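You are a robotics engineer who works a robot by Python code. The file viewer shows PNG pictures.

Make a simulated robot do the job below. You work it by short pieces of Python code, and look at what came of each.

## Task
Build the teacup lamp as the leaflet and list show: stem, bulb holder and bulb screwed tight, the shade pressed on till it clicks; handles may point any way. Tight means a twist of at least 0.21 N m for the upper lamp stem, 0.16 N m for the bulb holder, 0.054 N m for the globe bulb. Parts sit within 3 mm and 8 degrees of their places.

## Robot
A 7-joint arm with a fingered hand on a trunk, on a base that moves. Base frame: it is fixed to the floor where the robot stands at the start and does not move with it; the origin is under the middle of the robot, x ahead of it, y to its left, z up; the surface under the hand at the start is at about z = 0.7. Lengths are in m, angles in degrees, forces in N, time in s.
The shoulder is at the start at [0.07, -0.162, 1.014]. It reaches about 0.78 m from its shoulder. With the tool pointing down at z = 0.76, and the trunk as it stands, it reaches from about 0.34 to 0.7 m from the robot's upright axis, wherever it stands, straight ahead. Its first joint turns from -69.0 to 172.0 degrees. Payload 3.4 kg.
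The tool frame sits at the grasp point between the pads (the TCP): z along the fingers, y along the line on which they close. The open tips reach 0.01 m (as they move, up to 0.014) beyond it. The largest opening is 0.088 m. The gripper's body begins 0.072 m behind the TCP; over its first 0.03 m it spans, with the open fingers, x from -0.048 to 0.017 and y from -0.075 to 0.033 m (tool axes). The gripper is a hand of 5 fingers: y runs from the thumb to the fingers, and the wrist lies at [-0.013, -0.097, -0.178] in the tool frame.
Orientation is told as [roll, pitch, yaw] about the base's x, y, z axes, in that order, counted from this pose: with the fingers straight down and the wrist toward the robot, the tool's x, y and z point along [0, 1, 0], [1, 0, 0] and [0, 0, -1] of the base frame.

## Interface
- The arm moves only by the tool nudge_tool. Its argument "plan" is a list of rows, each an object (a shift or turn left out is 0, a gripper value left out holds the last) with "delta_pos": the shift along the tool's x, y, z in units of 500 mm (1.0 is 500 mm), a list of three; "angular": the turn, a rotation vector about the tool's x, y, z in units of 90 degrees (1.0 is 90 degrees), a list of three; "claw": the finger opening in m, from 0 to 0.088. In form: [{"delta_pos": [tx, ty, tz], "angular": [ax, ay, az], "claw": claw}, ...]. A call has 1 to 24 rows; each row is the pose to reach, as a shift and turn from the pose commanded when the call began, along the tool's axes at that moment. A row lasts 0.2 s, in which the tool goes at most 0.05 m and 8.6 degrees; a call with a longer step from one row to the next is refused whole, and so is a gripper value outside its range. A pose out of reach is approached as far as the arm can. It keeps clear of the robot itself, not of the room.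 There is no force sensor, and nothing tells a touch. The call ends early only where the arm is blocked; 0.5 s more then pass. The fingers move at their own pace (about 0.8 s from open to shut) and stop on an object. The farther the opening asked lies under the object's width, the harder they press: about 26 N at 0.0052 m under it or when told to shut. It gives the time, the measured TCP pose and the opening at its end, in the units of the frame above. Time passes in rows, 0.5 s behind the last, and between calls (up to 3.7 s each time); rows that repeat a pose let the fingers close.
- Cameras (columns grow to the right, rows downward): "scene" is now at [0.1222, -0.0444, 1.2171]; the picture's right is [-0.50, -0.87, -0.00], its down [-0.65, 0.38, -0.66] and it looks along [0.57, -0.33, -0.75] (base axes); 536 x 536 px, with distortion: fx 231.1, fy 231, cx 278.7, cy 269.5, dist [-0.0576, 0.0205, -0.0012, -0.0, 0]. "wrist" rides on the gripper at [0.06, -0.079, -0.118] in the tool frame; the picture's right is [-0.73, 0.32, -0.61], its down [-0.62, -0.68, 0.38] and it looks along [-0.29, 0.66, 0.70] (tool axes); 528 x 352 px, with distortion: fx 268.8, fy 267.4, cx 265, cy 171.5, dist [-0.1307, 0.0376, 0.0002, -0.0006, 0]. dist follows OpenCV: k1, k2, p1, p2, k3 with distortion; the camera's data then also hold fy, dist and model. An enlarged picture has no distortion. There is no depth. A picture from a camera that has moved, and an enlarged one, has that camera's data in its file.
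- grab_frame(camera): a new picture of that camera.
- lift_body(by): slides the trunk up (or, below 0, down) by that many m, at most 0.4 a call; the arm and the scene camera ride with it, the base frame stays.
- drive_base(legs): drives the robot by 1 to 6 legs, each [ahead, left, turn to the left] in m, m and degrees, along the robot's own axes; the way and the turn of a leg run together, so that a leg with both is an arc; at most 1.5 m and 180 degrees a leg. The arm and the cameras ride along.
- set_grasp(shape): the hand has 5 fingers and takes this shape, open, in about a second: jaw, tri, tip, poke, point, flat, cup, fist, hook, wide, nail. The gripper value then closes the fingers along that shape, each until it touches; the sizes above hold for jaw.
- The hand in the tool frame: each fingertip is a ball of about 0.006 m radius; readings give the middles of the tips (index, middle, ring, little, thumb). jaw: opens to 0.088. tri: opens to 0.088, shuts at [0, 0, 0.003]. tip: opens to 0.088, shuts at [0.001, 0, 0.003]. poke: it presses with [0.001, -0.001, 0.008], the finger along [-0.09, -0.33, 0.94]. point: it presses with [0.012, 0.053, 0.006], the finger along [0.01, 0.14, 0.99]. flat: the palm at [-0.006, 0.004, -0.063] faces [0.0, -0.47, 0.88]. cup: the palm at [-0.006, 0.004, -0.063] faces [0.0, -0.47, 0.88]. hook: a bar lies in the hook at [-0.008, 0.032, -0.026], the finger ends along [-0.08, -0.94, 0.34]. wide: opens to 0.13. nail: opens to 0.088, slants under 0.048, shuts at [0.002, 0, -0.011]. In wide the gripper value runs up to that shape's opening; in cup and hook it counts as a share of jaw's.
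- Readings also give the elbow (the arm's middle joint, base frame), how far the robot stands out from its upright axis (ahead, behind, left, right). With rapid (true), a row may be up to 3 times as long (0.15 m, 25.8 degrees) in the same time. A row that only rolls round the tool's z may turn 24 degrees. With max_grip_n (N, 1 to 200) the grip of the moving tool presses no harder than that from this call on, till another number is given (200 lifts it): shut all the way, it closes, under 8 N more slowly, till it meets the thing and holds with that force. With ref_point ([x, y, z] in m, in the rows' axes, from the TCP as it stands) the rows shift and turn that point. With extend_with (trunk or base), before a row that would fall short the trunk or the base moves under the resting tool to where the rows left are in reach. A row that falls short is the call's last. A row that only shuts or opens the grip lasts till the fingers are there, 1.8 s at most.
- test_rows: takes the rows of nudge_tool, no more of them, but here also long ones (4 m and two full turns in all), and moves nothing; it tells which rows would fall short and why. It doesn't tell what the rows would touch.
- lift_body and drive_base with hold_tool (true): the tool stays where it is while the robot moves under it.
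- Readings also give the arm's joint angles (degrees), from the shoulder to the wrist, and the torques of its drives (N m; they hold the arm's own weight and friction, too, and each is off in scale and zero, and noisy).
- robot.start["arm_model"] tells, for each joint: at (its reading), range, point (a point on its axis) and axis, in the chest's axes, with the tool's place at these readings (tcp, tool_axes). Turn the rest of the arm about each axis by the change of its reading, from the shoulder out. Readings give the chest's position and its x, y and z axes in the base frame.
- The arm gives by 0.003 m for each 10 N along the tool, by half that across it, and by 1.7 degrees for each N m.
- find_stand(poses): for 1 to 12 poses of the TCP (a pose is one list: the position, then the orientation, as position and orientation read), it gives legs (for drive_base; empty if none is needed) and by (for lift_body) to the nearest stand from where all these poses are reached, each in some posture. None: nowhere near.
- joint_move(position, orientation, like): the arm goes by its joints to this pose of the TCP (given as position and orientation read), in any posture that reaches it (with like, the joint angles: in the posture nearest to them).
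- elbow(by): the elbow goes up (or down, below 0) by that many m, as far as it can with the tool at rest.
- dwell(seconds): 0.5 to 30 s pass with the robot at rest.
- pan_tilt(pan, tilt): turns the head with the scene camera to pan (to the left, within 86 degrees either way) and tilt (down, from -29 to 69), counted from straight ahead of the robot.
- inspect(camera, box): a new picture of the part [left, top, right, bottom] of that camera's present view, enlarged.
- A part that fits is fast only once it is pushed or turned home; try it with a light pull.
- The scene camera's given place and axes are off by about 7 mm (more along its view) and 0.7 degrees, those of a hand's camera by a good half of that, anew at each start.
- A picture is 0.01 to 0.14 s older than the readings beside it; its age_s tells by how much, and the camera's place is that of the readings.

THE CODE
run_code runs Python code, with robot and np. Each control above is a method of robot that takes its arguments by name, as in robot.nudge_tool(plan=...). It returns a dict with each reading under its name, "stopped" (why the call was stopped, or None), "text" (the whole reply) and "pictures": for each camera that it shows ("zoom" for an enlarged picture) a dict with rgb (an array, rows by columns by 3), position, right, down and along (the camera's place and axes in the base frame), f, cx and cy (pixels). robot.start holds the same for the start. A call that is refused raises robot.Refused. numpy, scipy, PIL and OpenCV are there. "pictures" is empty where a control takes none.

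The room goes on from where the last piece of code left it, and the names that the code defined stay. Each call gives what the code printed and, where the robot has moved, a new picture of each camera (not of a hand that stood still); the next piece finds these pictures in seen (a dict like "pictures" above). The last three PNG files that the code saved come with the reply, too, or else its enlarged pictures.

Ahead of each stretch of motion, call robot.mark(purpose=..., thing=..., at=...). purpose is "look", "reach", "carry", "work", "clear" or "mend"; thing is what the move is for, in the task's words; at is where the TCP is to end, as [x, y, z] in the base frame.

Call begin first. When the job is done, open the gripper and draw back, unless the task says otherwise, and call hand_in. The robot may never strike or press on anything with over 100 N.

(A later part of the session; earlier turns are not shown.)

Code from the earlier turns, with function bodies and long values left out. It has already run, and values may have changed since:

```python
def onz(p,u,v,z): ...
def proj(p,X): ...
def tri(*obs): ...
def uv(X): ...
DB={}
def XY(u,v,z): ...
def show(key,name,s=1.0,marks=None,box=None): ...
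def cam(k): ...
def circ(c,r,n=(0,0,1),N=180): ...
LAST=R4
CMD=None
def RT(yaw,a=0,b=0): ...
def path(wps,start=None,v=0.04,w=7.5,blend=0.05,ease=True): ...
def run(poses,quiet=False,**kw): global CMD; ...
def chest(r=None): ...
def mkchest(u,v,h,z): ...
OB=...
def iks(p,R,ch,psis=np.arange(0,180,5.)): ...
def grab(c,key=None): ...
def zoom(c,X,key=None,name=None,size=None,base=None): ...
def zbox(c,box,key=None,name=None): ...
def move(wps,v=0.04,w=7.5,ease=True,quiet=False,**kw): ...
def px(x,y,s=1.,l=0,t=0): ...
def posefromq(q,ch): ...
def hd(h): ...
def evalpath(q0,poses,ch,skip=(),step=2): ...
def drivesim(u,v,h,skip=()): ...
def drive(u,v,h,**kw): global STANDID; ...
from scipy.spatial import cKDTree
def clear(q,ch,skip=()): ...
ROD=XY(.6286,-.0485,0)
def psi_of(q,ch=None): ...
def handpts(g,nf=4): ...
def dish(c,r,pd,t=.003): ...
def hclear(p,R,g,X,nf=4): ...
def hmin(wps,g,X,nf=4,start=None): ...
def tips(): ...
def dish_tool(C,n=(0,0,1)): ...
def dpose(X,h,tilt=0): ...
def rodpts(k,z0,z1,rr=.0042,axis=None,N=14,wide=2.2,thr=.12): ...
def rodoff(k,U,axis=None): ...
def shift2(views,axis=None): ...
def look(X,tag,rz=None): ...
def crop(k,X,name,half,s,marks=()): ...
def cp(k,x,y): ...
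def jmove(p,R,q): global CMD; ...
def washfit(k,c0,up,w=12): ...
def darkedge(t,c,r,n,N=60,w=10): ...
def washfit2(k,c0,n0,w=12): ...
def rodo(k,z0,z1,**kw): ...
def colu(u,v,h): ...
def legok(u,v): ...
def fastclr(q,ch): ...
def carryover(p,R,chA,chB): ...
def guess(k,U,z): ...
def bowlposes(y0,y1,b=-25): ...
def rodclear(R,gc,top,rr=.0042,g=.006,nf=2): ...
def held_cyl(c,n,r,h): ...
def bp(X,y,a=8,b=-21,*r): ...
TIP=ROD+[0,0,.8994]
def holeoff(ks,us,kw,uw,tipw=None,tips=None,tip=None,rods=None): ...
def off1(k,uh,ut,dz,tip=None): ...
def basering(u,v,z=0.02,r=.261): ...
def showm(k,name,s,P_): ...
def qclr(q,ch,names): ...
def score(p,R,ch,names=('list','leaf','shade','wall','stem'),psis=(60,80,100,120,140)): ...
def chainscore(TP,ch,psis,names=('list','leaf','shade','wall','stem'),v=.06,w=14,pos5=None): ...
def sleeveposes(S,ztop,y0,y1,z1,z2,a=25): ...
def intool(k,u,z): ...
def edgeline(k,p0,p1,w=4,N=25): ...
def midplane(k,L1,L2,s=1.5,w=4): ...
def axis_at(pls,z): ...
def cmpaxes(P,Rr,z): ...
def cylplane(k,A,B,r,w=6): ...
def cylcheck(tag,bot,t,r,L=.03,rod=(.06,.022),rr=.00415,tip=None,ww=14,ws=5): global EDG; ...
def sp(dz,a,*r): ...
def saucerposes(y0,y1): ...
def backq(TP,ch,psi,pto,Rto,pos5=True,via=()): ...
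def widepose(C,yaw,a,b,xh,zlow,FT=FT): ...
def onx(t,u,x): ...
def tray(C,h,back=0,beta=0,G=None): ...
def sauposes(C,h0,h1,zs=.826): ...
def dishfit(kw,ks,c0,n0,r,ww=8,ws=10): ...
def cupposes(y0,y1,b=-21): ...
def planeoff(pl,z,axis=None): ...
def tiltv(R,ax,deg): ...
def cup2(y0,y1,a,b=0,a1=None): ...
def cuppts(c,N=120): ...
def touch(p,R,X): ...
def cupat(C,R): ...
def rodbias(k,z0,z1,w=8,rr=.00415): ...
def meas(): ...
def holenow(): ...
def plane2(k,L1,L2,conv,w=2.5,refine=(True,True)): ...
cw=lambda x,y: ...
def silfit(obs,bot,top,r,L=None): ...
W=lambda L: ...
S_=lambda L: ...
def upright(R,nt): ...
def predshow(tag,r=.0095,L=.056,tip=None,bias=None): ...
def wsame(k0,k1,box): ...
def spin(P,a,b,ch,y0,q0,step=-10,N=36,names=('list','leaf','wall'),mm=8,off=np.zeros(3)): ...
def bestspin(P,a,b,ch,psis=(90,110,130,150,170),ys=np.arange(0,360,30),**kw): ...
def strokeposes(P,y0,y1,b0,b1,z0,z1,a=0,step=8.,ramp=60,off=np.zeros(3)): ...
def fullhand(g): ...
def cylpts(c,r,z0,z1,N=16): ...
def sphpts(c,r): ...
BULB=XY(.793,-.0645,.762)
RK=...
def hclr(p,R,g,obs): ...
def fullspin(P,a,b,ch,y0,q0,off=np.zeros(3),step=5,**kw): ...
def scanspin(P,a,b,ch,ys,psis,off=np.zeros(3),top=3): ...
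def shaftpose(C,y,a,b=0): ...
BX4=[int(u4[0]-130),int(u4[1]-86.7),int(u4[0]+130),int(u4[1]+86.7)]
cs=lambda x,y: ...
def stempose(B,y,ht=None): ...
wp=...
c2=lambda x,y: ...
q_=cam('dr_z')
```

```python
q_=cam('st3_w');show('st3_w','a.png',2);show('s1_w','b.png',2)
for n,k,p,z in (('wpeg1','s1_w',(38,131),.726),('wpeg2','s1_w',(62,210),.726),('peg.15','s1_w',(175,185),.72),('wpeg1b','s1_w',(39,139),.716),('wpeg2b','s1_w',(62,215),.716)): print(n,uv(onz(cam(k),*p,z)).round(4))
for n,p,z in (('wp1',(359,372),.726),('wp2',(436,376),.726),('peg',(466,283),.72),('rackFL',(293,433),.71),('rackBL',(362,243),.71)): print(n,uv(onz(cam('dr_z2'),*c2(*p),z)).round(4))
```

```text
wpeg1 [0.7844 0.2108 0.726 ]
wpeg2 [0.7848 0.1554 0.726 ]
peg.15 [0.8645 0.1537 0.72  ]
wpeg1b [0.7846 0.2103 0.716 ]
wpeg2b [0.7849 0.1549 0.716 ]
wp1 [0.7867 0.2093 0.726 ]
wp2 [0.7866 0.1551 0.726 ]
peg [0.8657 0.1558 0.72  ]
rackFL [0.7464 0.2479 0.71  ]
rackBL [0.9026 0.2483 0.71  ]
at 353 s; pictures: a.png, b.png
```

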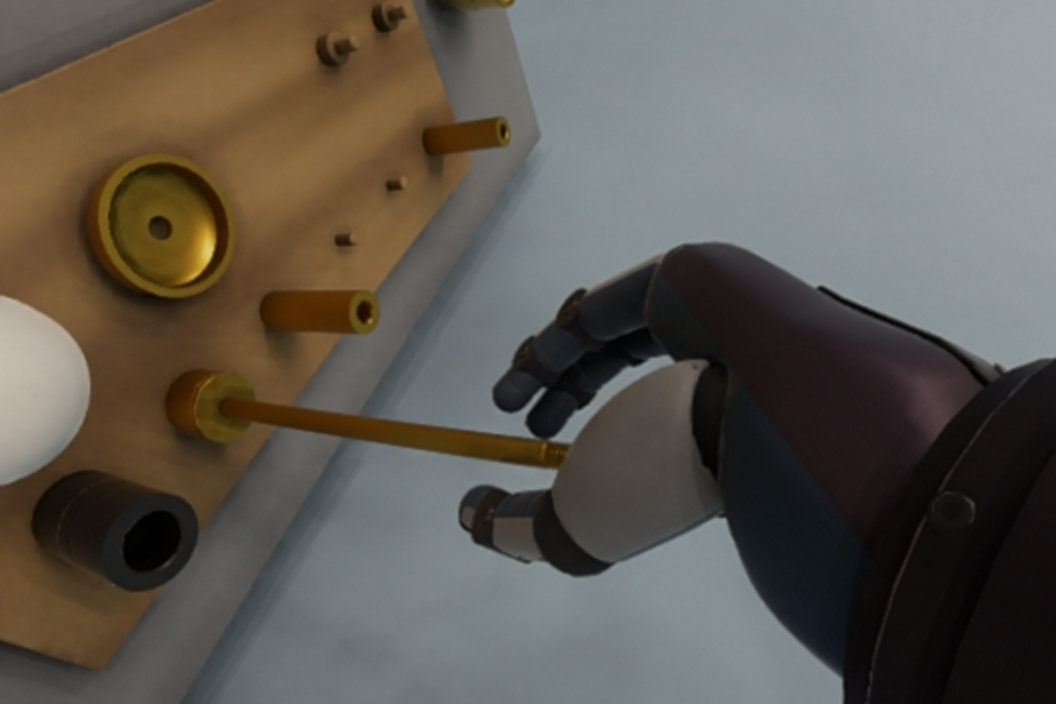

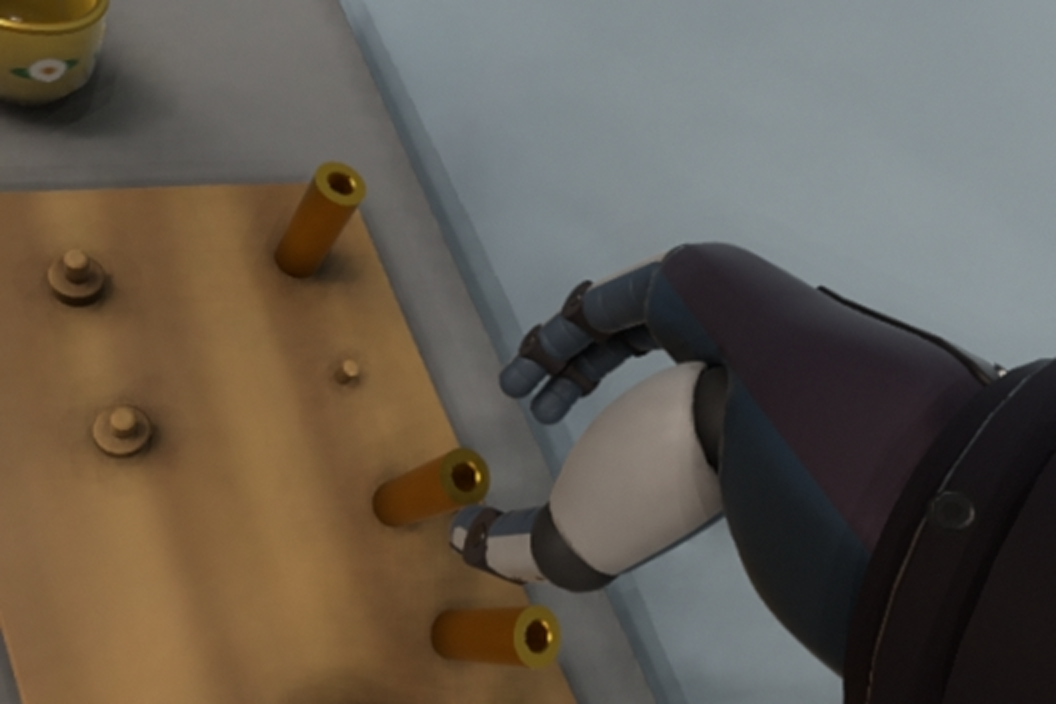

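```python
RK['pegs']=np.vstack([cylpts(XY(.866,v,0),.0036,.71,.721,N=8) for v in (-.0134,.0985,.1545)]+[cylpts(XY(.785,v,0),.009,.71,.727,N=8) for v in (.155,.21)])
RK['stand']=cylpts(BULB,.015,.71,.735);RK['sl3']=cylpts(XY(.8665,.2105,0),.0095,.71,.766)
LAMP=('plate','bowl','psau','pcup','lamp');OB['stack']=np.vstack([OB[k] for k in LAMP]);RK['stack']=OB['stack'];RK['shade']=OB['shade']
res=[];ch=chest()
for u in (.81,.825,.84):
  for v in (.095,.11,.125):
    for H in (165,180,195):
      for a,b in ((-35,0),(-42,0),(-35,-8),(-42,-8)):
        C=XY(u,v,.7245);R=RT(H-90,a,b);o=hclr(C,R,.046,RK);o.pop('floor');k=min(o,key=o.get)
        sh_=np.array([C+s*hd(H) for s in np.linspace(0,.156,20)]);cs_=min(cKDTree(RK[n]).query(sh_)[0].min() for n in ('pegs','col','shade'))-.004
        s=[(min(m,600*qclr(q,ch,('leaf','stack','list')),q[3]-12),int(psi),q.round()) for psi,q,m in iks(C,R,ch,np.arange(60,130,10.)) if q[1]<90 and q[0]>0 and abs(q[4])<100 and q[5]<0]
        lay=[max([min(m,q[3]-12) for psi,q,m in iks(C+.028*hd(H),RT(H-90,0,bl),ch,(80,100))] or [-9]) for bl in (0,)]
        if s: s=max(s,key=lambda x:x[0]);res.append((round(min(s[0],1500*o[k],1500*cs_,lay[0]),1),u,v,H,a,b,k,round(o[k],3),round(cs_,3),np.round(lay),round(s[0]),s[1:]))
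res.sort(key=lambda x:-x[0])
for r in res[:12]: print(r)
```

```text
(np.float64(19.9), 0.825, 0.095, 165, -35, -8, 'col', 0.015, np.float64(0.034), array([25.]), 20, (90, array([ 50.,   9., -99.,  42.,  10., -35.,  36.])))
(np.float64(17.2), 0.81, 0.095, 165, -35, -8, 'col', 0.014, np.float64(0.039), array([32.]), 17, (100, array([  53.,   10., -110.,   47.,   13.,  -38.,   46.])))
(np.float64(16.8), 0.825, 0.11, 165, -35, -8, 'pegs', 0.017, np.float64(0.02), array([17.]), 22, (90, array([ 50.,   5., -99.,  34.,  13., -32.,  34.])))
(np.float64(16.7), 0.825, 0.11, 165, -42, -8, 'pegs', 0.014, np.float64(0.02), array([17.]), 17, (110, array([  53.,    1., -121.,   32.,   14.,  -35.,   51.])))
(np.float64(15.9), 0.825, 0.11, 165, -35, 0, 'pegs', 0.02, np.float64(0.02), array([17.]), 16, (110, array([  54.,    7., -119.,   40.,    2.,  -31.,   67.])))
(np.float64(14.6), 0.84, 0.095, 165, -35, -8, 'pegs', 0.014, np.float64(0.019), array([15.]), 23, (90, array([ 50.,   8., -98.,  36.,  13., -31.,  33.])))
(np.float64(14.5), 0.84, 0.095, 165, -35, 0, 'pegs', 0.015, np.float64(0.019), array([15.]), 15, (90, array([ 48.,  12., -97.,  41.,  -5., -29.,  52.])))
(np.float64(14.2), 0.84, 0.095, 165, -42, -8, 'pegs', 0.015, np.float64(0.019), array([15.]), 14, (90, array([ 49.,   6., -99.,  34.,   2., -35.,  39.])))
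(np.float64(12.4), 0.81, 0.11, 165, -35, 0, 'pegs', 0.009, np.float64(0.024), array([26.]), 12, (120, array([  58.,    6., -130.,   46.,    5.,  -35.,   76.])))
(np.float64(11.5), 0.825, 0.095, 165, -35, 0, 'col', 0.014, np.float64(0.034), array([25.]), 12, (100, array([  51.,   12., -108.,   46.,   -3.,  -34.,   61.])))
(np.float64(11.5), 0.825, 0.095, 165, -42, -8, 'col', 0.015, np.float64(0.034), array([25.]), 11, (100, array([  52.,    6., -110.,   40.,    6.,  -39.,   47.])))
(10.3, 0.81, 0.125, 165, -35, 0, 'pegs', 0.007, np.float64(0.01), array([18.]), 17, (120, array([  57.,    2., -130.,   39.,    8.,  -32.,   74.])))
at 353 s; pictures: none, as the robot has not moved
```

```python
CF=XY(.848,-.0376,.7235);HS=170.
RK['holder']=cylpts(XY(.859,-.0695,0),.015,.71,.757,N=32);RK['bulb']=sphpts(XY(.7925,-.065,.762),.0225)
for b in (-10,-16,-22):
    for s_ in (.016,.020,.024):
        p=CF+s_*hd(HS)+[0,0,-.001];R=RT(HS-90,0,b);o=hclr(p,R,.02,RK);s=[(round(min(m,600*qclr(q,ch,('leaf','stack','wall')))),int(psi)) for psi,q,m in iks(p,R,ch,np.arange(70,130,10.)) if q[1]<90 and q[0]>0 and q[4]>0]
        print(b,s_,{k:round(v,4) for k,v in o.items() if v<.012},s)
```

```text
-10 0.016 {'holder': 0.0095, 'bulb': 0.0051, 'col': 0.0114, 'floor': -0.0002} [(-11, 70), (-9, 80), (-6, 90), (-2, 100), (2, 110), (6, 120)]
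-10 0.02 {'bulb': 0.0015, 'col': 0.0091, 'floor': -0.0002} [(-12, 70), (-10, 80), (-7, 90), (-3, 100), (1, 110), (6, 120)]
-10 0.024 {'bulb': -0.0018, 'col': 0.0069, 'stand': 0.0092, 'floor': -0.0002} [(-12, 70), (-11, 80), (-8, 90), (-4, 100), (1, 110), (5, 120)]
-16 0.016 {'holder': 0.011, 'bulb': 0.0074, 'col': 0.0108, 'floor': -0.0018} [(-3, 70), (-1, 80), (3, 90), (7, 100), (12, 110), (16, 120)]
-16 0.02 {'bulb': 0.0043, 'col': 0.0084, 'floor': -0.0018} [(-4, 70), (-1, 80), (2, 90), (7, 100), (12, 110), (16, 120)]
-16 0.024 {'bulb': 0.0015, 'col': 0.0063, 'stand': 0.0103, 'floor': -0.0018} [(-4, 70), (-2, 80), (2, 90), (7, 100), (11, 110), (15, 120)]
-22 0.016 {'bulb': 0.0104, 'col': 0.0095, 'floor': -0.0032} [(8, 70), (9, 80), (12, 90), (16, 100), (20, 110), (24, 120)]
-22 0.02 {'bulb': 0.0073, 'col': 0.0069, 'floor': -0.0032} [(7, 70), (9, 80), (12, 90), (16, 100), (20, 110), (24, 120)]
-22 0.024 {'bulb': 0.0041, 'col': 0.0051, 'stand': 0.0113, 'floor': -0.0032} [(6, 70), (8, 80), (11, 90), (15, 100), (20, 110), (25, 120)]
at 353 s; pictures: none, as the robot has not moved
```

```python
Pk=(CF+.018*hd(HS)+[0,0,-.0005],RT(80,0,-13));Cn=XY(.825,.102,.7245);Pl=(Cn+.028*hd(165),RT(75,0,-13));Pc=(Cn,RT(75,-38,-6))
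def sc1(p,R,c_,names=('leaf','stack','wall','list'),f=lambda q:True):
    s=[(round(min(m,600*qclr(q,c_,names),q[3]-12,abs(q[5])+3)),int(psi)) for psi,q,m in iks(p,R,c_,np.arange(60,130,10.)) if q[1]<88 and q[0]>0 and q[4]>-60 and f(q)]
    return max(s) if s else (-9,0)
for st in ((.30,-.18,37),(.30,-.12,37),(.30,-.07,37),(.27,-.08,37),(.27,-.03,30),(.30,-.03,30),(.24,-.02,30)):
    for zc in (1.263,):
        c_=mkchest(*st,zc);print(st,zc,round(colu(*st),3),sc1(*Pk,c_),sc1(*Pl,c_),sc1(*Pc,c_))
    for zc in (1.33,1.42):
        c_=mkchest(*st,zc)
        for a,b in ((52,-6),(24,-8)):
            x=scanspin(ROD+[0,0,.905],a,b,c_,(80,),(80,95),top=2);print('      ',zc,a,[y[:6] for y in x])
```

```text
(0.3, -0.18, 37) 1.263 0.272 (11, 120) (-9, 0) (17, 120)
       1.33 52 [(30, 110, 80, 95, np.float64(1.0), 43), (30, 110, 80, 95, np.float64(1.0), 43)]
       1.33 24 [(140, 150, 10, 95, np.float64(2.0), 33), (120, 130, 10, 80, np.float64(1.6), 43)]
       1.42 52 [(25, 105, 80, 95, np.float64(1.1), 48), (25, 105, 80, 95, np.float64(1.1), 48)]
       1.42 24 [(155, 155, 0, 95, np.float64(2.3), 24), (130, 140, 10, 80, np.float64(1.7), 33)]
(0.3, -0.12, 37) 1.263 0.272 (13, 120) (31, 100) (17, 120)
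       1.33 52 [(25, 105, 80, 95, np.float64(1.0), 49), (25, 105, 80, 95, np.float64(1.0), 49)]
       1.33 24 [(135, 135, 0, 95, np.float64(1.9), 33), (115, 115, 0, 80, np.float64(1.4), 44)]
       1.42 52 [(20, 100, 80, 95, np.float64(0.9), 53), (20, 100, 80, 95, np.float64(0.9), 53)]
       1.42 24 [(145, 150, 5, 95, np.float64(2.0), 25), (120, 130, 10, 80, np.float64(1.5), 34)]
(0.3, -0.07, 37) 1.263 0.272 (15, 120) (40, 80) (17, 120)
       1.33 52 [(15, 95, 80, 95, np.float64(1.0), 56), (15, 95, 80, 95, np.float64(1.0), 56)]
       1.33 24 []
       1.42 52 [(15, 95, 80, 95, np.float64(0.8), 59), (15, 95, 80, 95, np.float64(0.8), 59)]
       1.42 24 [(130, 135, 5, 95, np.float64(1.8), 25), (60, 135, 75, 95, np.float64(1.3), 32)]
(0.27, -0.08, 37) 1.263 0.242 (16, 120) (30, 100) (17, 120)
       1.33 52 [(15, 95, 80, 95, np.float64(1.0), 59), (15, 95, 80, 95, np.float64(1.0), 59)]
       1.33 24 [(140, 120, -20, 95, np.float64(2.0), 30)]
       1.42 52 [(10, 90, 80, 95, np.float64(0.8), 63), (10, 90, 80, 95, np.float64(0.8), 63)]
       1.42 24 [(140, 135, -5, 95, np.float64(2.2), 22), (115, 120, 5, 80, np.float64(1.5), 34)]
(0.27, -0.03, 30) 1.263 0.231 (19, 120) (33, 90) (17, 120)
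       1.33 52 [(5, 85, 80, 95, np.float64(0.9), 64), (5, 85, 80, 95, np.float64(0.9), 64)]
       1.33 24 [(140, 115, -25, 95, np.float64(2.2), 28), (40, 115, 75, 95, np.float64(1.1), 41)]
       1.42 52 [(5, 85, 80, 95, np.float64(0.8), 69), (5, 85, 80, 95, np.float64(0.8), 69)]
       1.42 24 [(140, 130, -10, 95, np.float64(2.3), 21), (115, 110, -5, 80, np.float64(1.5), 33)]
(0.3, -0.03, 30) 1.263 0.261 (16, 120) (40, 80) (17, 120)
       1.33 52 [(10, 90, 80, 95, np.float64(0.9), 61), (10, 90, 80, 95, np.float64(0.9), 61)]
       1.33 24 [(130, 115, -15, 95, np.float64(1.9), 30), (35, 115, 80, 95, np.float64(1.1), 44)]
       1.42 52 [(10, 90, 80, 95, np.float64(0.7), 64), (10, 90, 80, 95, np.float64(0.8), 64)]
       1.42 24 [(135, 130, -5, 95, np.float64(2.0), 23), (60, 130, 70, 95, np.float64(1.3), 31)]
(0.24, -0.02, 30) 1.263 0.201 (10, 120) (15, 120) (17, 120)
       1.33 52 [(0, 80, 80, 95, 0, 70), (0, 80, 80, 95, 0, 70)]
       1.33 24 [(135, 110, -25, 95, np.float64(2.5), 25), (120, 95, -25, 80, np.float64(1.6), 40)]
       1.42 52 []
       1.42 24 [(145, 125, -20, 95, np.float64(2.9), 17), (115, 105, -10, 80, np.float64(1.7), 30)]
at 353 s; pictures: none, as the robot has not moved
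```

```python
for st in ((.30,-.18,37),(.30,-.13,37)):
    for zc in (1.33,1.40):
        for a in (36,40,44):
            x=scanspin(ROD+[0,0,.905],a,-6,mkchest(*st,zc),(80,),(95,105),top=3);print(st,zc,a,[y[:6] for y in x])
res=[];c_=mkchest(.30,-.13,37,1.263)
for u in (.81,.825,.84):
  for v in (.095,.11,.125):
    for H in (145,155,165,175):
      for a,b in ((-50,-6),):
        C=XY(u,v,.7245);R=RT(H-90,a,b);o=hclr(C,R,.046,RK);fl=o.pop('floor');k=min(o,key=o.get)
        sh_=np.array([C+s*hd(H) for s in np.linspace(0,.156,20)]);cs_=min(cKDTree(RK[n]).query(sh_)[0].min() for n in ('pegs','col','shade'))-.004
        s=sc1(C,R,c_);lay=sc1(C+.028*hd(H),RT(H-90,0,-13),c_)
        res.append((round(min(s[0],1500*o[k],1500*cs_,lay[0]),1),u,v,H,a,b,k,round(o[k],3),round(cs_,3),lay,s,round(fl,4)))
res.sort(key=lambda x:-x[0])
for r in res[:8]: print(r)
```

```text
(0.3, -0.18, 37) 1.33 36 [(145, 135, -10, 105, np.float64(4.9), 11), (130, 125, -5, 95, np.float64(2.9), 20)]
(0.3, -0.18, 37) 1.33 40 [(120, 120, 0, 95, np.float64(3.7), 14), (75, 130, 55, 105, np.float64(3.4), 6), (55, 130, 75, 105, np.float64(1.2), 21)]
(0.3, -0.18, 37) 1.33 44 [(120, 125, 5, 105, np.float64(1.6), 3), (65, 125, 60, 105, np.float64(1.4), 5), (60, 120, 60, 95, np.float64(2.1), 11)]
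(0.3, -0.18, 37) 1.4 36 [(135, 140, 5, 105, np.float64(1.6), 3), (120, 140, 20, 105, np.float64(1.6), 3), (65, 130, 65, 95, np.float64(2.2), 12)]
(0.3, -0.18, 37) 1.4 40 [(140, 130, -10, 105, np.float64(1.2), 0), (140, 130, -10, 105, np.float64(1.2), 0), (130, 125, -5, 95, np.float64(2.2), 0)]
(0.3, -0.18, 37) 1.4 44 [(135, 125, -10, 105, np.float64(1.1), 1), (135, 125, -10, 105, np.float64(1.1), 1), (130, 120, -10, 95, np.float64(1.4), 2)]
(0.3, -0.13, 37) 1.33 36 [(135, 130, -5, 105, np.float64(4.3), 12), (120, 120, 0, 95, np.float64(2.9), 19), (50, 130, 80, 105, np.float64(1.0), 29)]
(0.3, -0.13, 37) 1.33 40 [(115, 115, 0, 95, np.float64(3.5), 13), (65, 125, 60, 105, np.float64(2.2), 7), (55, 125, 70, 105, np.float64(1.1), 21)]
(0.3, -0.13, 37) 1.33 44 [(130, 125, -5, 105, np.float64(1.5), 2), (110, 125, 15, 105, np.float64(1.5), 2), (55, 110, 55, 95, np.float64(1.8), 12)]
(0.3, -0.13, 37) 1.4 36 [(140, 135, -5, 105, np.float64(1.9), 4), (120, 125, 5, 95, np.float64(4.2), 9), (75, 135, 60, 105, np.float64(1.4), 5)]
(0.3, -0.13, 37) 1.4 40 [(140, 130, -10, 105, np.float64(1.2), 0), (140, 130, -10, 105, np.float64(1.2), 1), (130, 120, -10, 95, np.float64(2.7), 1)]
(0.3, -0.13, 37) 1.4 44 [(135, 125, -10, 105, np.float64(1.0), 2), (135, 125, -10, 105, np.float64(1.0), 2), (125, 115, -10, 95, np.float64(1.3), 3)]
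(np.float64(20.0), 0.825, 0.095, 145, -50, -6, 'pegs', 0.014, np.float64(0.013), (32, 100), (23, 110), -0.001)
(np.float64(17.7), 0.81, 0.095, 145, -50, -6, 'pegs', 0.012, np.float64(0.012), (38, 80), (20, 110), -0.001)
(np.float64(16.6), 0.825, 0.11, 155, -50, -6, 'pegs', 0.014, np.float64(0.011), (26, 110), (18, 110), -0.001)
(14, 0.84, 0.095, 155, -50, -6, 'pegs', 0.011, np.float64(0.018), (24, 120), (14, 120), -0.001)
(12, 0.825, 0.095, 155, -50, -6, 'col', 0.015, np.float64(0.025), (32, 90), (12, 120), -0.001)
(11, 0.81, 0.095, 155, -50, -6, 'pegs', 0.01, np.float64(0.025), (38, 80), (11, 120), -0.001)
(np.float64(8.8), 0.825, 0.125, 165, -50, -6, 'pegs', 0.011, np.float64(0.006), (16, 120), (13, 120), -0.001)
(np.float64(8.5), 0.84, 0.095, 145, -50, -6, 'pegs', 0.007, np.float64(0.006), (25, 110), (19, 110), -0.001)
at 353 s; pictures: none, as the robot has not moved
```

```python
ch=chest();q_now=np.array(LAST['joint angles'])
for Cn,H in ((XY(.822,.098,.7245),150),(XY(.815,.095,.7245),148)):
    print(sc1(Cn,RT(H-90,-50,-6),ch),sc1(Cn+.028*hd(H),RT(H-90,0,0),ch),{k:round(v,3) for k,v in hclr(Cn,RT(H-90,-50,-6),.046,RK).items() if v<.03})
Pk=(CF+.018*hd(HS),RT(80,0,-16))
for psi,q,m in iks(*Pk,ch,(100,110,120,125)):
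    if q[1]<88 and q[0]>0 and q[4]>0: print(psi,q.round(),round(m),sorted((float(x[0]),k,x[1]) for k,x in clear(q,ch,('stem','bulb','sl')).items())[:3])
wp=[(XY(.74,-.04,.98),RT(130,-12,-8)),(Pk[0]+[0,0,.12],Pk[1]),Pk]
Q,mg,w,e=evalpath(q_now,path(wp),ch,skip=('stem','bulb','sl'));print(mg,w,Q[-1].round(),psi_of(Q[-1]),np.abs(Q[:,5]).min())
```

```text
(-9, 0) (29, 60) {'col': 0.018, 'pegs': 0.016, 'floor': -0.001}
(-9, 0) (29, 70) {'col': 0.016, 'pegs': 0.014, 'floor': -0.001}
100 [ 52.  31. -94.  48.  92. -33. -30.] 46 [(0.01, 'leaf', 'fore'), (0.059, 'psau', 'cam'), (0.059, 'stack', 'cam')]
110 [  56.   30. -105.   48.  102.  -28.  -31.] 42 [(0.018, 'leaf', 'fore'), (0.059, 'psau', 'cam'), (0.059, 'stack', 'cam')]
120 [  60.   29. -116.   48.  113.  -24.  -34.] 31 [(0.025, 'leaf', 'fore'), (0.059, 'psau', 'cam'), (0.059, 'stack', 'cam')]
125 [  62.   28. -122.   48.  120.  -22.  -37.] 25 [(0.029, 'leaf', 'fore'), (0.059, 'psau', 'cam'), (0.059, 'stack', 'cam')]
13 (0.017, 'leaf', 'fore') [  56.   30. -103.   48.  100.  -29.  -31.] 107.5 28.716911808560354
at 353 s; pictures: none, as the robot has not moved
```

```python
Cn,Hn=XY(.822,.098,.7245),150
def chain(c_,q0,st,show_=True):
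    Pl=(Cn+.028*hd(Hn),RT(Hn-90,0,-8));Pc=(Cn,RT(Hn-90,-50,-6));R1=RT(112,40,-6)
    segs=[('pick',[(XY(.75,-.01,.98),RT(130,-12,-8)),(Pk[0]+[0,0,.12],Pk[1]),Pk]),('lay',[(Pk[0]+[0,0,.07],Pk[1]),(Pl[0]+[0,0,.07],Pl[1]),Pl]),
      ('cpl',[(Pl[0]+[0,0,.02],RT(Hn-90,-15,-6)),(Cn+[0,0,.012],Pc[1]),Pc]),('up',[(Cn+[0,0,.06],Pc[1]),(XY(.79,.07,.87),RT(80,-5,-6)),(XY(.70,0,.93),RT(105,36,-6)),(ROD+[0,0,.92],R1)])]
    q=q0
    for n,wp in segs:
        Q,mg,w,e=evalpath(q,path(wp,start=st),c_,skip=('stem','bulb','sl','lamp'));q=Q[-1];st=wp[-1]
        print('  ',n,mg,w,round(e,4),q.round(),psi_of(q,c_),'min q6',np.abs(Q[:,5]).min().round(),'step',np.abs(np.diff(Q,axis=0)).max().round())
    return q
for sv in (-.12,-.09):
    c_=mkchest(.30,sv,37,1.2614);print(sv);q=chain(c_,q_now,posefromq(q_now,c_))
```

```text
-0.12
   pick 13 (0.025, 'leaf', 'fore') 0.0001 [  55.   40. -105.   57.  101.  -25.  -33.] 115.0 min q6 25.0 step 9.0
   lay 34 (0.031, 'leaf', 'fore') 0.0001 [  56.   23. -107.   54.   57.  -22.   35.] 105.0 min q6 22.0 step 16.0
   cpl 21 (0.026, 'pcup', 'fore') 0.0001 [  49.    9. -112.   47.    2.  -59.   58.] 100.0 min q6 24.0 step 13.0
   up 13 (0.008, 'stack', 'tips') 0.0002 [  69.   59. -104.  103.  127.  -56.  -40.] 105.0 min q6 30.0 step 18.0
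-0.09
   pick 13 (0.029, 'leaf', 'fore') 0.0001 [  54.   44. -105.   61.  102.  -24.  -36.] 117.5 min q6 24.0 step 8.0
   lay 35 (0.034, 'leaf', 'fore') 0.0 [  55.   29. -104.   60.   50.  -23.   38.] 105.0 min q6 23.0 step 17.0
   cpl 18 (0.025, 'pcup', 'fore') 0.0001 [  47.   16. -106.   56.   -4.  -62.   57.] 95.0 min q6 26.0 step 12.0
   up 11 (0.008, 'stack', 'tips') 0.0002 [  67.   64. -103.  105.  126.  -57.  -42.] 107.5 min q6 31.0 step 18.0
at 353 s; pictures: none, as the robot has not moved
```

```python
OB.pop('stem',None);OB['stem']=np.array([CF+s*hd(HS) for s in np.linspace(0,.14,8)])
robot.mark(purpose='mend',thing='upper lamp stem',at=[float(x) for x in Pk[0]])
print(drivesim(.30,-.11,37));drive(.30,-.11,37)
wp=[(XY(.75,0.0,.98),RT(130,-12,-8),.02),(Pk[0]+[0,0,.13],Pk[1]),(Pk[0]+[0,0,.075],Pk[1])]
Q,mg,w,e=evalpath(LAST['joint angles'],path(wp),chest(),skip=('stem',));print(mg,w)
if mg>8 and w[0]>.015:
    move(wp,max_grip_n=200)
    look(CF+.05*hd(HS),'r1');zoom('wrist',CF+.04*hd(HS),'r1_wz',base=DB['r1_w'],size=260)
    mk=np.array([CF+s*hd(HS) for s in (0,.018,.05,.1,.146)])
    show('r1_wz','a.png',2,marks=proj(cam('r1_wz'),mk));show('r1_sz','b.png',2,marks=proj(cam('r1_sz'),mk))
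```

```text
drive clearance (0.166, 'lamp', 'tips') legs 0.205
(0.166, np.float64(0.20531658301068495))
t 354.6 stop None pos [ 0.6073 -0.1878  1.0788] uv [0.6352 0.0235 1.0788] ori [-31.7, -4.5, 172.4] grip 0.0003 tri
  q [84.5, 60.4, -89.6, 117.7, 134.3, -68.9, -117.9] tq [8.62, 0.28, 4.35, 0.6, 0.56, 0.23, 0.02] elbow uv [ 0.7475 -0.2972  1.242 ] base [0.2444, -0.2078, 17.8] chest z 1.2608
  meas-cmd mm [0. 0. 0.] deg [0. 0. 0.]
  base uv [ 0.2997 -0.1148  0.    ] 37.1
13 (0.019, 'bulb', 'tips')
t 359.1 stop None pos [ 0.7723 -0.3064  0.7988] uv [ 0.8302 -0.0339  0.7988] ori [-0.2, 15.9, 60.9] grip 0.0186 tri
  q [66.4, 50.6, -109.6, 79.0, 85.8, -29.8, -13.1] tq [9.92, 2.68, 3.52, 0.26, 0.01, 0.36, 0.04] elbow uv [ 0.7414 -0.2574  1.167 ] base [0.2444, -0.2078, 17.8] chest z 1.2634
  meas-cmd mm [0.1 0.6 0.3] deg [-0.01 -0.22  0.25]
at 359 s; pictures: scene, wrist, a.png, b.png
```

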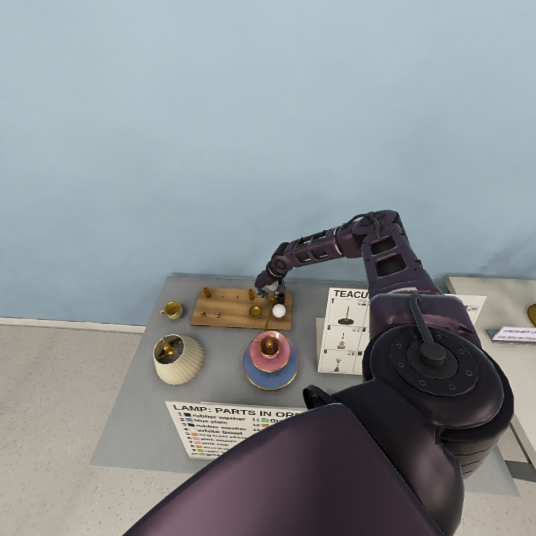

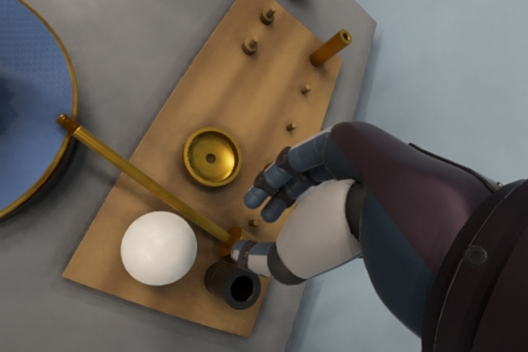

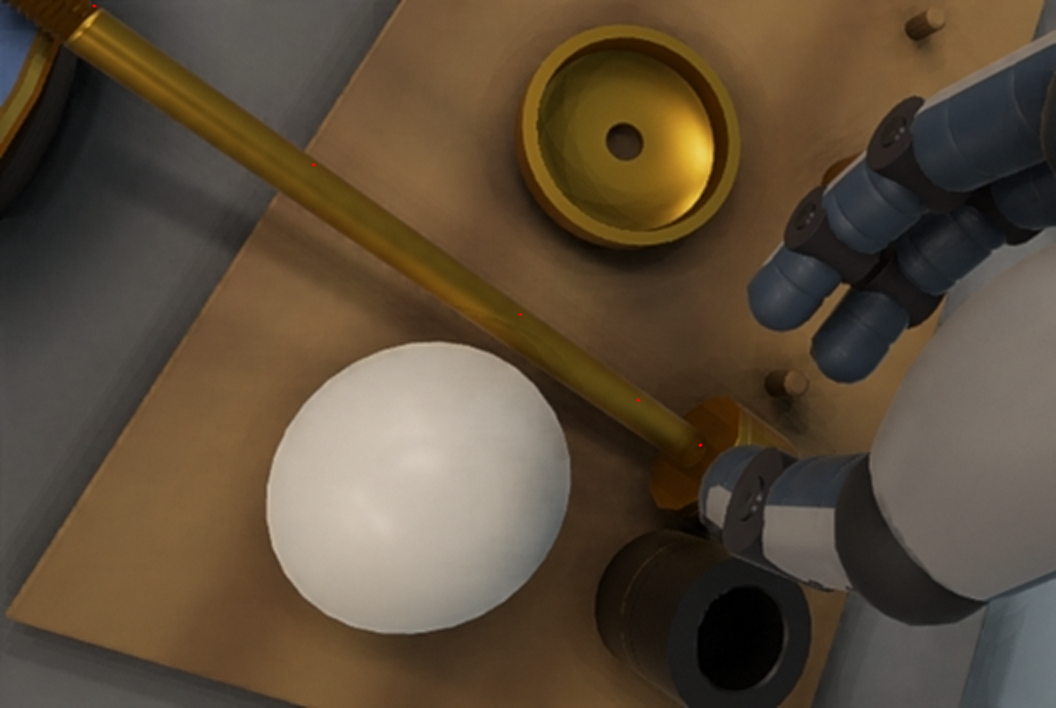

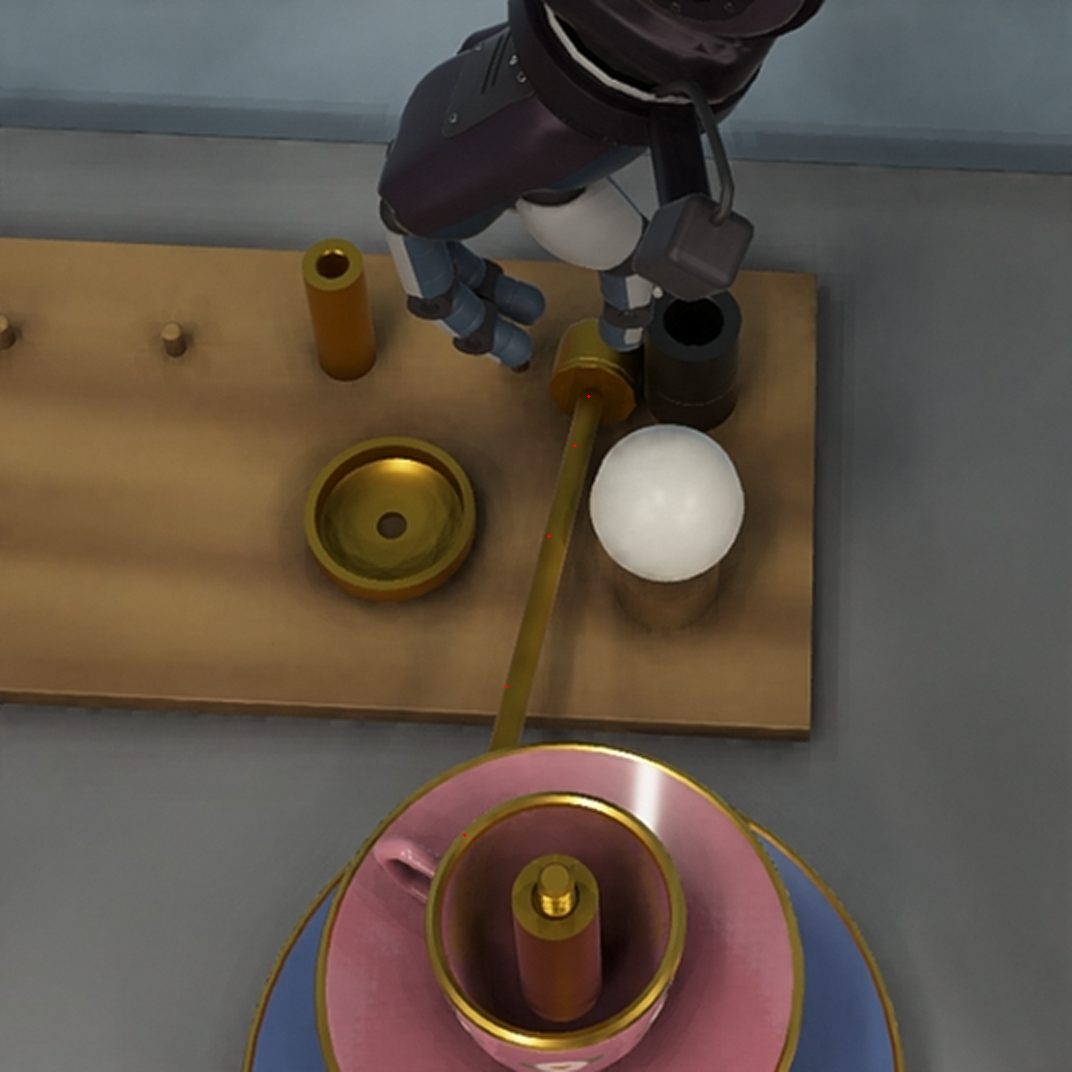

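```python
F_,e=tri((cam('r1_wz'),*cw(693,447)),(cam('r1_sz'),*cw(589,393)));print('face',uv(F_),e)
for z in (.754,.756,.758): T_=onz(cam('r1_wz'),*cw(84,27),z);print(z,uv(T_),np.linalg.norm(T_-F_),np.degrees(np.arcsin((T_-F_)[2]/np.linalg.norm(T_-F_))))
zoom('scene',ROD+[0,0,.76],'r1_sp',base=DB['r1_s'],size=90);zoom('wrist',XY(.71,-.02,.755),'r1_wt',base=DB['r1_w'],size=150)
mk=circ(ROD+[0,0,.7523],.087,N=48)
show('r1_wt','a.png',2,marks=proj(cam('r1_wt'),mk));show('r1_sp','b.png',2,marks=proj(cam('r1_sp'),np.vstack([mk,TIP,circ(ROD+[0,0,.8368],.056,N=24)])))
```

```text
face [ 0.8434 -0.0391  0.7327] [0.0009, 0.0009]
0.754 [ 0.7131 -0.0235  0.754 ] 0.13294925330310534 9.20351619692109
0.756 [ 0.7136 -0.024   0.756 ] 0.1327216782914423 10.095252159549167
0.758 [ 0.7141 -0.0245  0.758 ] 0.13252750980054492 10.989737226291018
at 359 s; pictures: a.png, b.png
```

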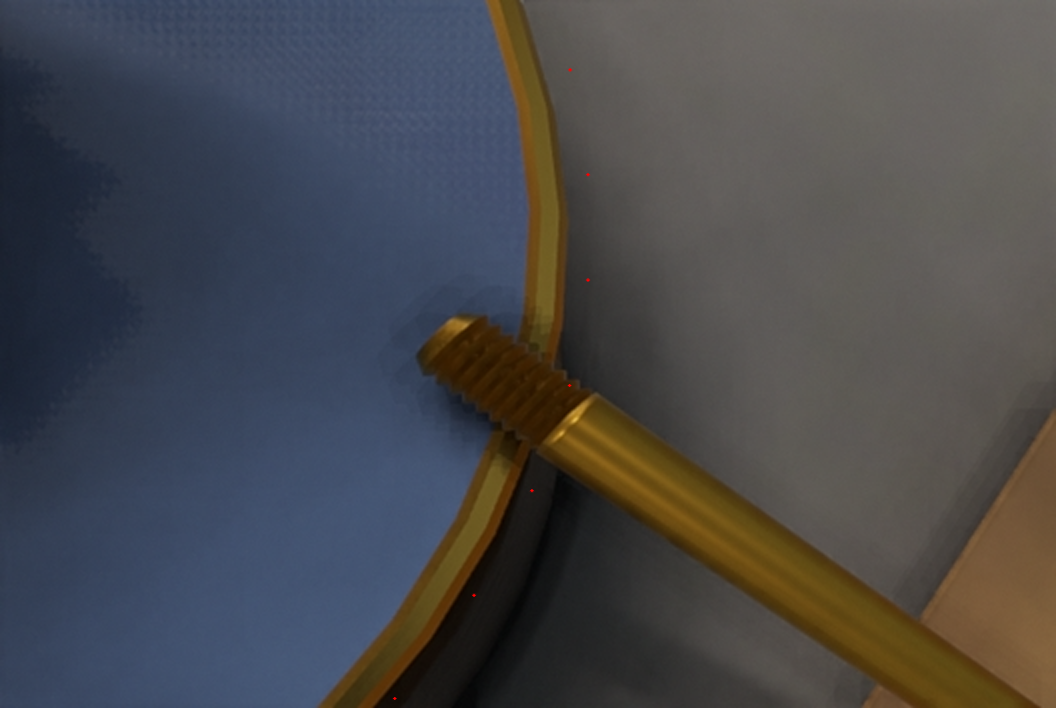

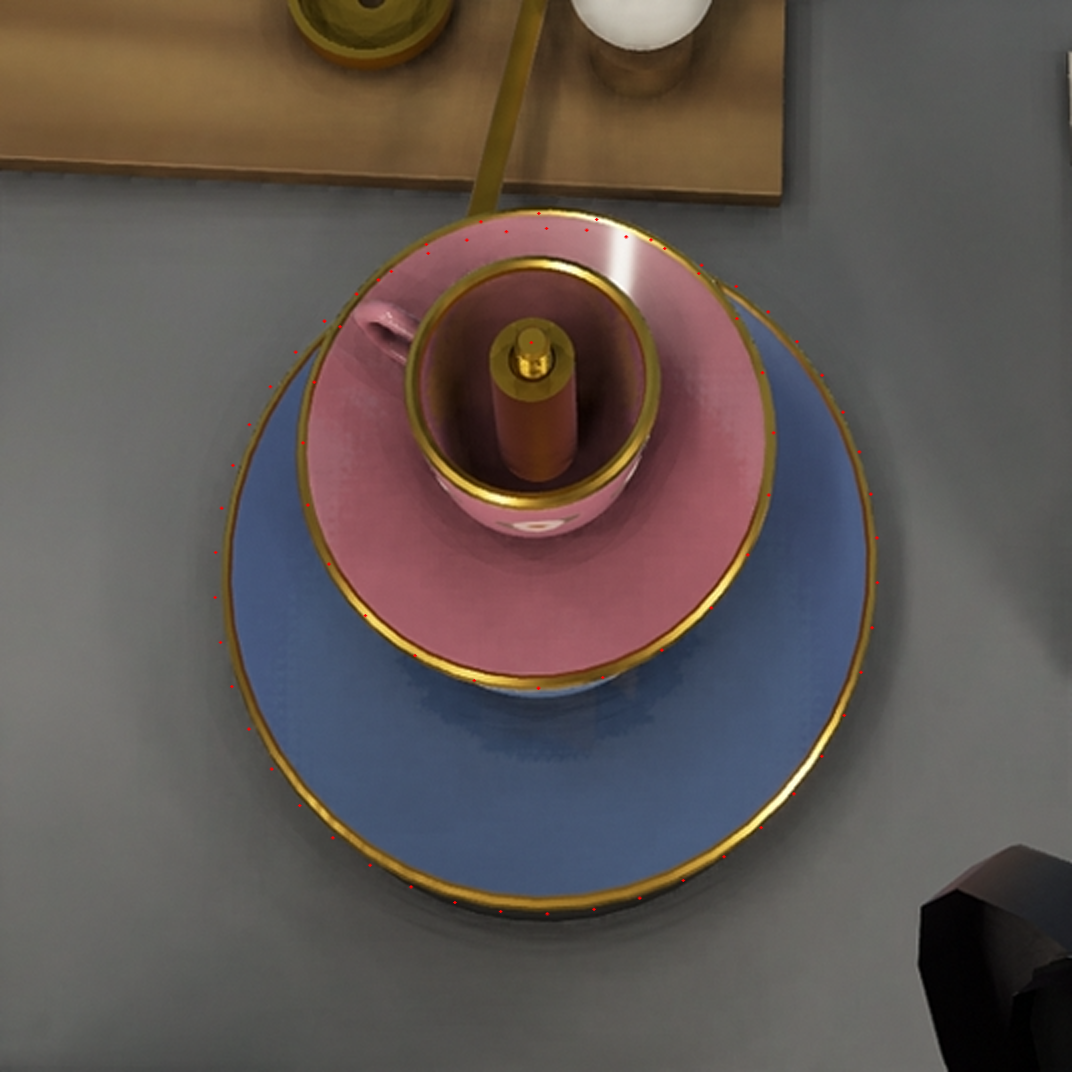

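```python
F_=(onz(cam('r1_wz'),*cw(693,447),.728)+onz(cam('r1_sz'),*cw(589,393),.728))/2;T_=onz(cam('r1_wz'),*cw(84,27),.7555);D_=(T_-F_)/np.linalg.norm(T_-F_)
HS=np.degrees(np.arctan2(uv(D_)[1],uv(D_)[0]));print(uv(F_),uv(onz(cam('r1_wz'),*cw(693,447),.728)),HS,np.degrees(np.arcsin(D_[2])))
RK2=dict(RK);RK2['cpl']=np.vstack([circ(F_-s*D_,r,D_,N=24) for s in (0,.007,.014,.02) for r in (.0142,.009)]);ch=chest()
for a in (4,10):
  for b in (-16,-20):
    for s_ in (.018,.022,.026):
        R=RT(HS-90,a,b);p=F_+s_*D_+R@[0,0,.003];o=hclr(p,R,.02,RK2);s=[(round(qclr(q,ch,('leaf','wall')),3),int(psi)) for psi,q,m in iks(p,R,ch,(110,120)) if q[1]<90 and q[0]>0 and q[4]>0]
        print(a,b,s_,{k:round(v,4) for k,v in o.items() if v<.011},[(float(x),y) for x,y in s])
```

```text
[ 0.8457 -0.0386  0.728 ] [ 0.8449 -0.0393  0.728 ] 173.63441880001741 11.677144862304067
4 -16 0.018 {'bulb': 0.0057, 'cpl': 0.0017, 'floor': 0.0039} [(0.026, 110), (0.034, 120)]
4 -16 0.022 {'bulb': 0.0023, 'stand': 0.0098, 'cpl': 0.0055, 'floor': 0.0047} [(0.025, 110), (0.034, 120)]
4 -16 0.026 {'bulb': -0.0005, 'col': 0.0107, 'stand': 0.0064, 'cpl': 0.0095, 'floor': 0.0055} [(0.025, 110), (0.033, 120)]
4 -20 0.018 {'bulb': 0.0068, 'cpl': 0.0014, 'floor': 0.003} [(0.035, 110), (0.045, 120)]
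4 -20 0.022 {'bulb': 0.0036, 'stand': 0.0099, 'cpl': 0.0054, 'floor': 0.0038} [(0.035, 110), (0.044, 120)]
4 -20 0.026 {'bulb': 0.0007, 'col': 0.0108, 'stand': 0.0065, 'cpl': 0.0093, 'floor': 0.0046} [(0.035, 110), (0.044, 120)]
10 -16 0.018 {'holder': 0.0096, 'bulb': 0.0082, 'cpl': 0.0016, 'floor': 0.0031} [(0.028, 110), (0.037, 120)]
10 -16 0.022 {'bulb': 0.0046, 'stand': 0.0093, 'cpl': 0.0055, 'floor': 0.0039} [(0.028, 110), (0.037, 120)]
10 -16 0.026 {'bulb': 0.0013, 'col': 0.0106, 'stand': 0.0062, 'cpl': 0.0095, 'floor': 0.0047} [(0.027, 110), (0.036, 120)]
10 -20 0.018 {'holder': 0.0106, 'bulb': 0.0089, 'cpl': 0.0014, 'floor': 0.0022} [(0.037, 110), (0.045, 120)]
10 -20 0.022 {'bulb': 0.0053, 'stand': 0.0094, 'cpl': 0.0053, 'floor': 0.003} [(0.036, 110), (0.045, 120)]
10 -20 0.026 {'bulb': 0.0021, 'col': 0.0107, 'stand': 0.0061, 'cpl': 0.0092, 'floor': 0.0038} [(0.036, 110), (0.045, 120)]
at 359 s; pictures: none, as the robot has not moved
```

```python
Rp_=RT(HS-90,11,-18);pp_=F_+.0205*D_+Rp_@[0,0,.003]
for h in (.06,.05,.04,.03,.02,.01,0): print(h,{k:round(v,4) for k,v in hclr(pp_+[0,0,h]+min(h,.03)*XY(.06,.12,0),Rp_,.02,RK2).items() if v<.012})
move([(pp_+XY(.002,.004,.04),Rp_),(pp_+XY(.001,.002,.018),Rp_)],v=.02)
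look(pp_,'r2');zoom('wrist',pp_,'r2_wz',base=DB['r2_w'],size=170)
mk=np.vstack([[F_,F_+.0205*D_,F_+.06*D_],tips()[[0,1,4]]])
show('r2_wz','a.png',2,marks=proj(cam('r2_wz'),mk));crop('r2_sz',pp_,'b.png',100,5,marks=proj(cam('r2_sz'),mk))
```

```text
0.06 {}
0.05 {'bulb': 0.012}
0.04 {'bulb': 0.0082}
0.03 {'bulb': 0.0069}
0.02 {'bulb': 0.0067, 'cpl': 0.008}
0.01 {'bulb': 0.0067, 'cpl': 0.0058}
0 {'holder': 0.012, 'bulb': 0.0067, 'stand': 0.0106, 'cpl': 0.0039, 'floor': 0.003}
t 361.2 stop None pos [ 0.7676 -0.3085  0.7466] uv [ 0.8264 -0.0375  0.7466] ori [10.8, 17.8, 64.1] grip 0.0186 tri
  q [54.3, 40.7, -97.0, 53.0, 112.4, -40.3, -45.2] tq [10.04, 4.69, 2.95, 0.62, 0.24, 0.08, -0.04] elbow uv [ 0.7242 -0.22    1.1137] base [0.2444, -0.2078, 17.8] chest z 1.2634
  meas-cmd mm [-0.4 -2.2 -0.7] deg [ 0.1  -0.26 -0.17]
r2_sz crop (5, 172, 167)
at 361 s; pictures: scene, wrist, a.png, b.png
```

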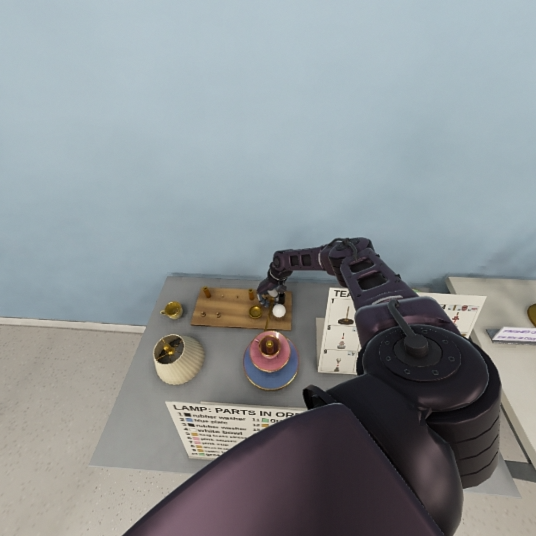

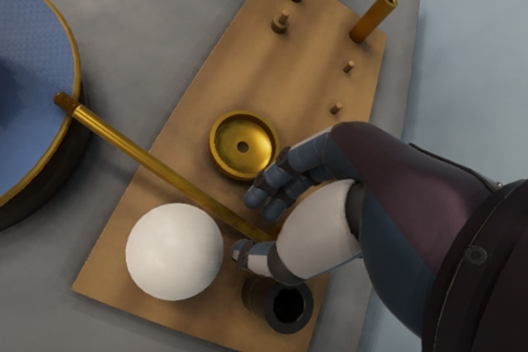

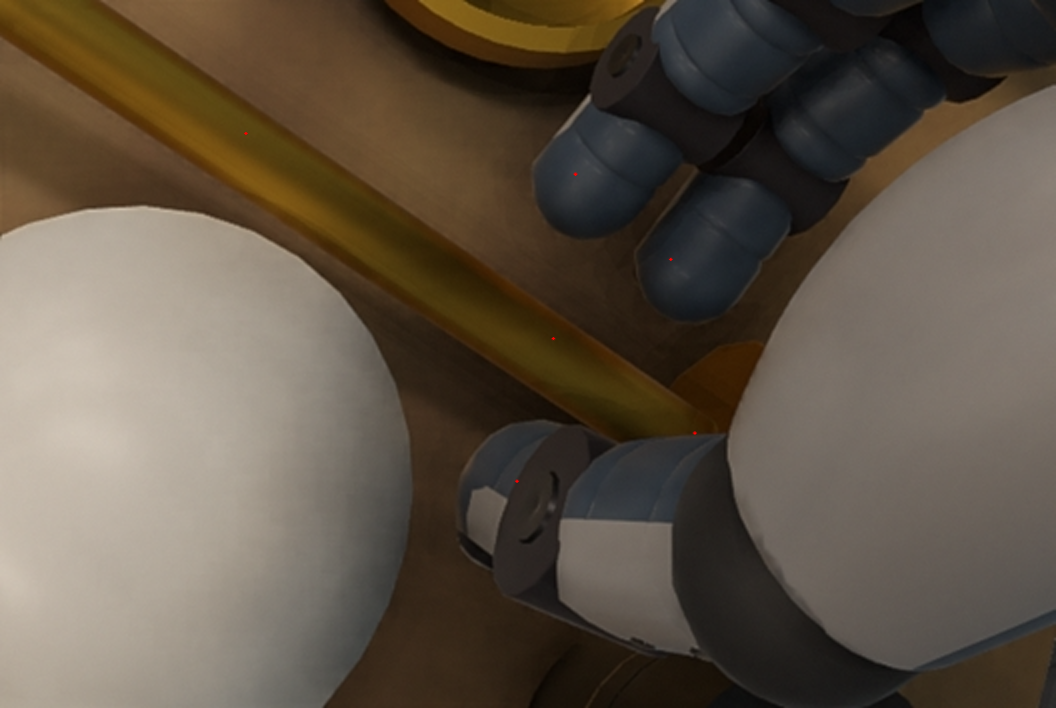

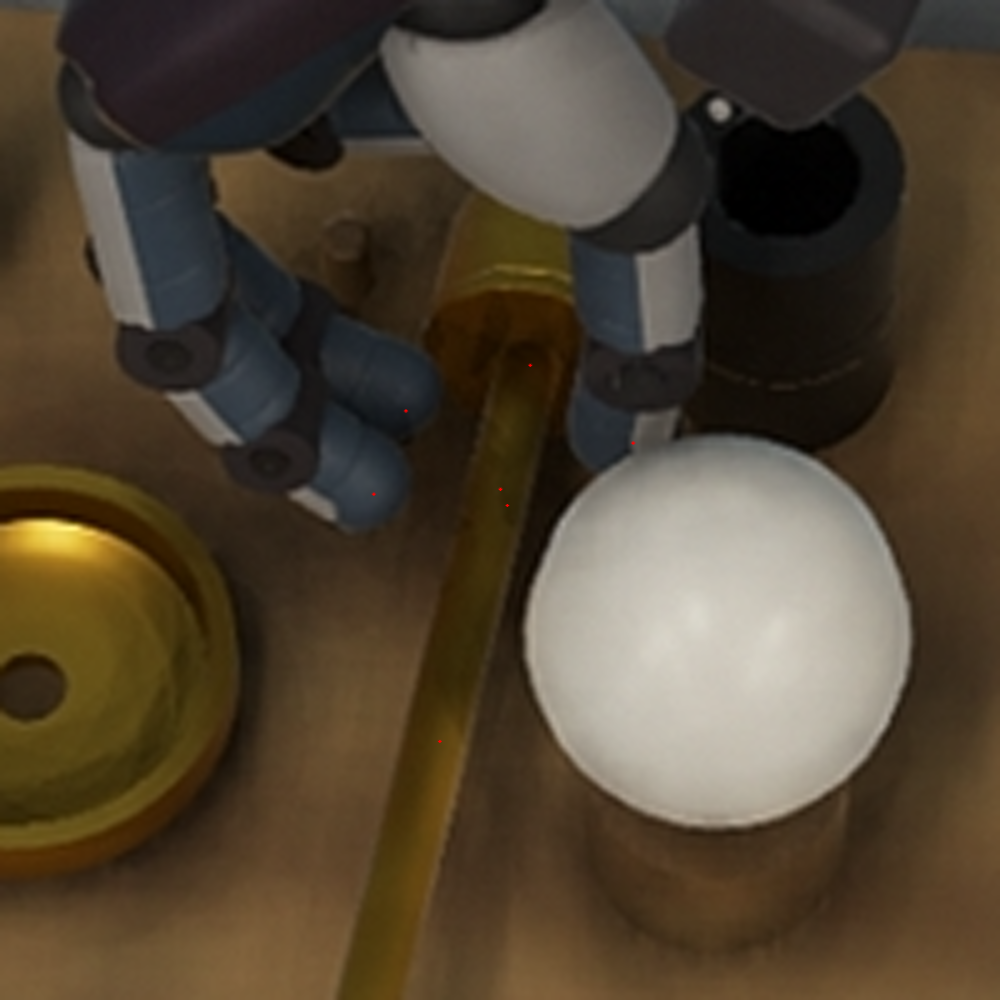

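```python
move([(pp_+XY(0,.0012,0),Rp_)],v=.01)
run([(CMD[0],Rp_,0.0)]*2,max_grip_n=12);print(LAST['fingertips'])
look(pp_,'r3');u_=proj(cam('r3_w'),pp_+.02*D_);BX5=[int(u_[0]-110),int(u_[1]-73),int(u_[0]+110),int(u_[1]+73)];zbox('wrist',BX5,'r3_wz')
show('r3_wz','a.png',2);crop('r3_sz',pp_,'b.png',100,5)
```

```text
t 362.2 stop None pos [ 0.7665 -0.3065  0.7302] uv [ 0.8247 -0.0359  0.7302] ori [10.8, 17.8, 64.1] grip 0.0186 tri
  q [51.6, 37.8, -94.8, 47.2, 114.0, -40.7, -49.4] tq [10.12, 3.67, 2.64, -0.04, 0.19, 0.12, -0.02] elbow uv [ 0.716  -0.2093  1.0981] base [0.2444, -0.2078, 17.8] chest z 1.2634
  meas-cmd mm [-0.3  0.2  0.9] deg [ 0.1  -0.26 -0.17]
t 364.0 stop None pos [ 0.7673 -0.3083  0.7291] uv [ 0.8261 -0.0374  0.7291] ori [10.8, 17.8, 64.1] grip 0.0025 tri
  q [51.5, 37.7, -94.7, 46.9, 114.0, -40.7, -49.7] tq [11.06, 4.1, 2.59, 0.17, 0.3, 0.02, 0.02] elbow uv [ 0.7156 -0.2087  1.0973] base [0.2444, -0.2078, 17.8] chest z 1.2634
  meas-cmd mm [ 0.5 -1.6 -0.2] deg [ 0.1  -0.26 -0.17]
[[0.0076, 0.0044, 0.0034], [-0.0086, 0.0029, 0.0017], [-0.0216, -0.0063, -0.0517], [-0.0298, -0.0072, -0.0573], [-0.0006, -0.0013, 0.0002]]
r3_sz crop (5, 173, 167)
at 364 s; pictures: scene, wrist, a.png, b.png
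```

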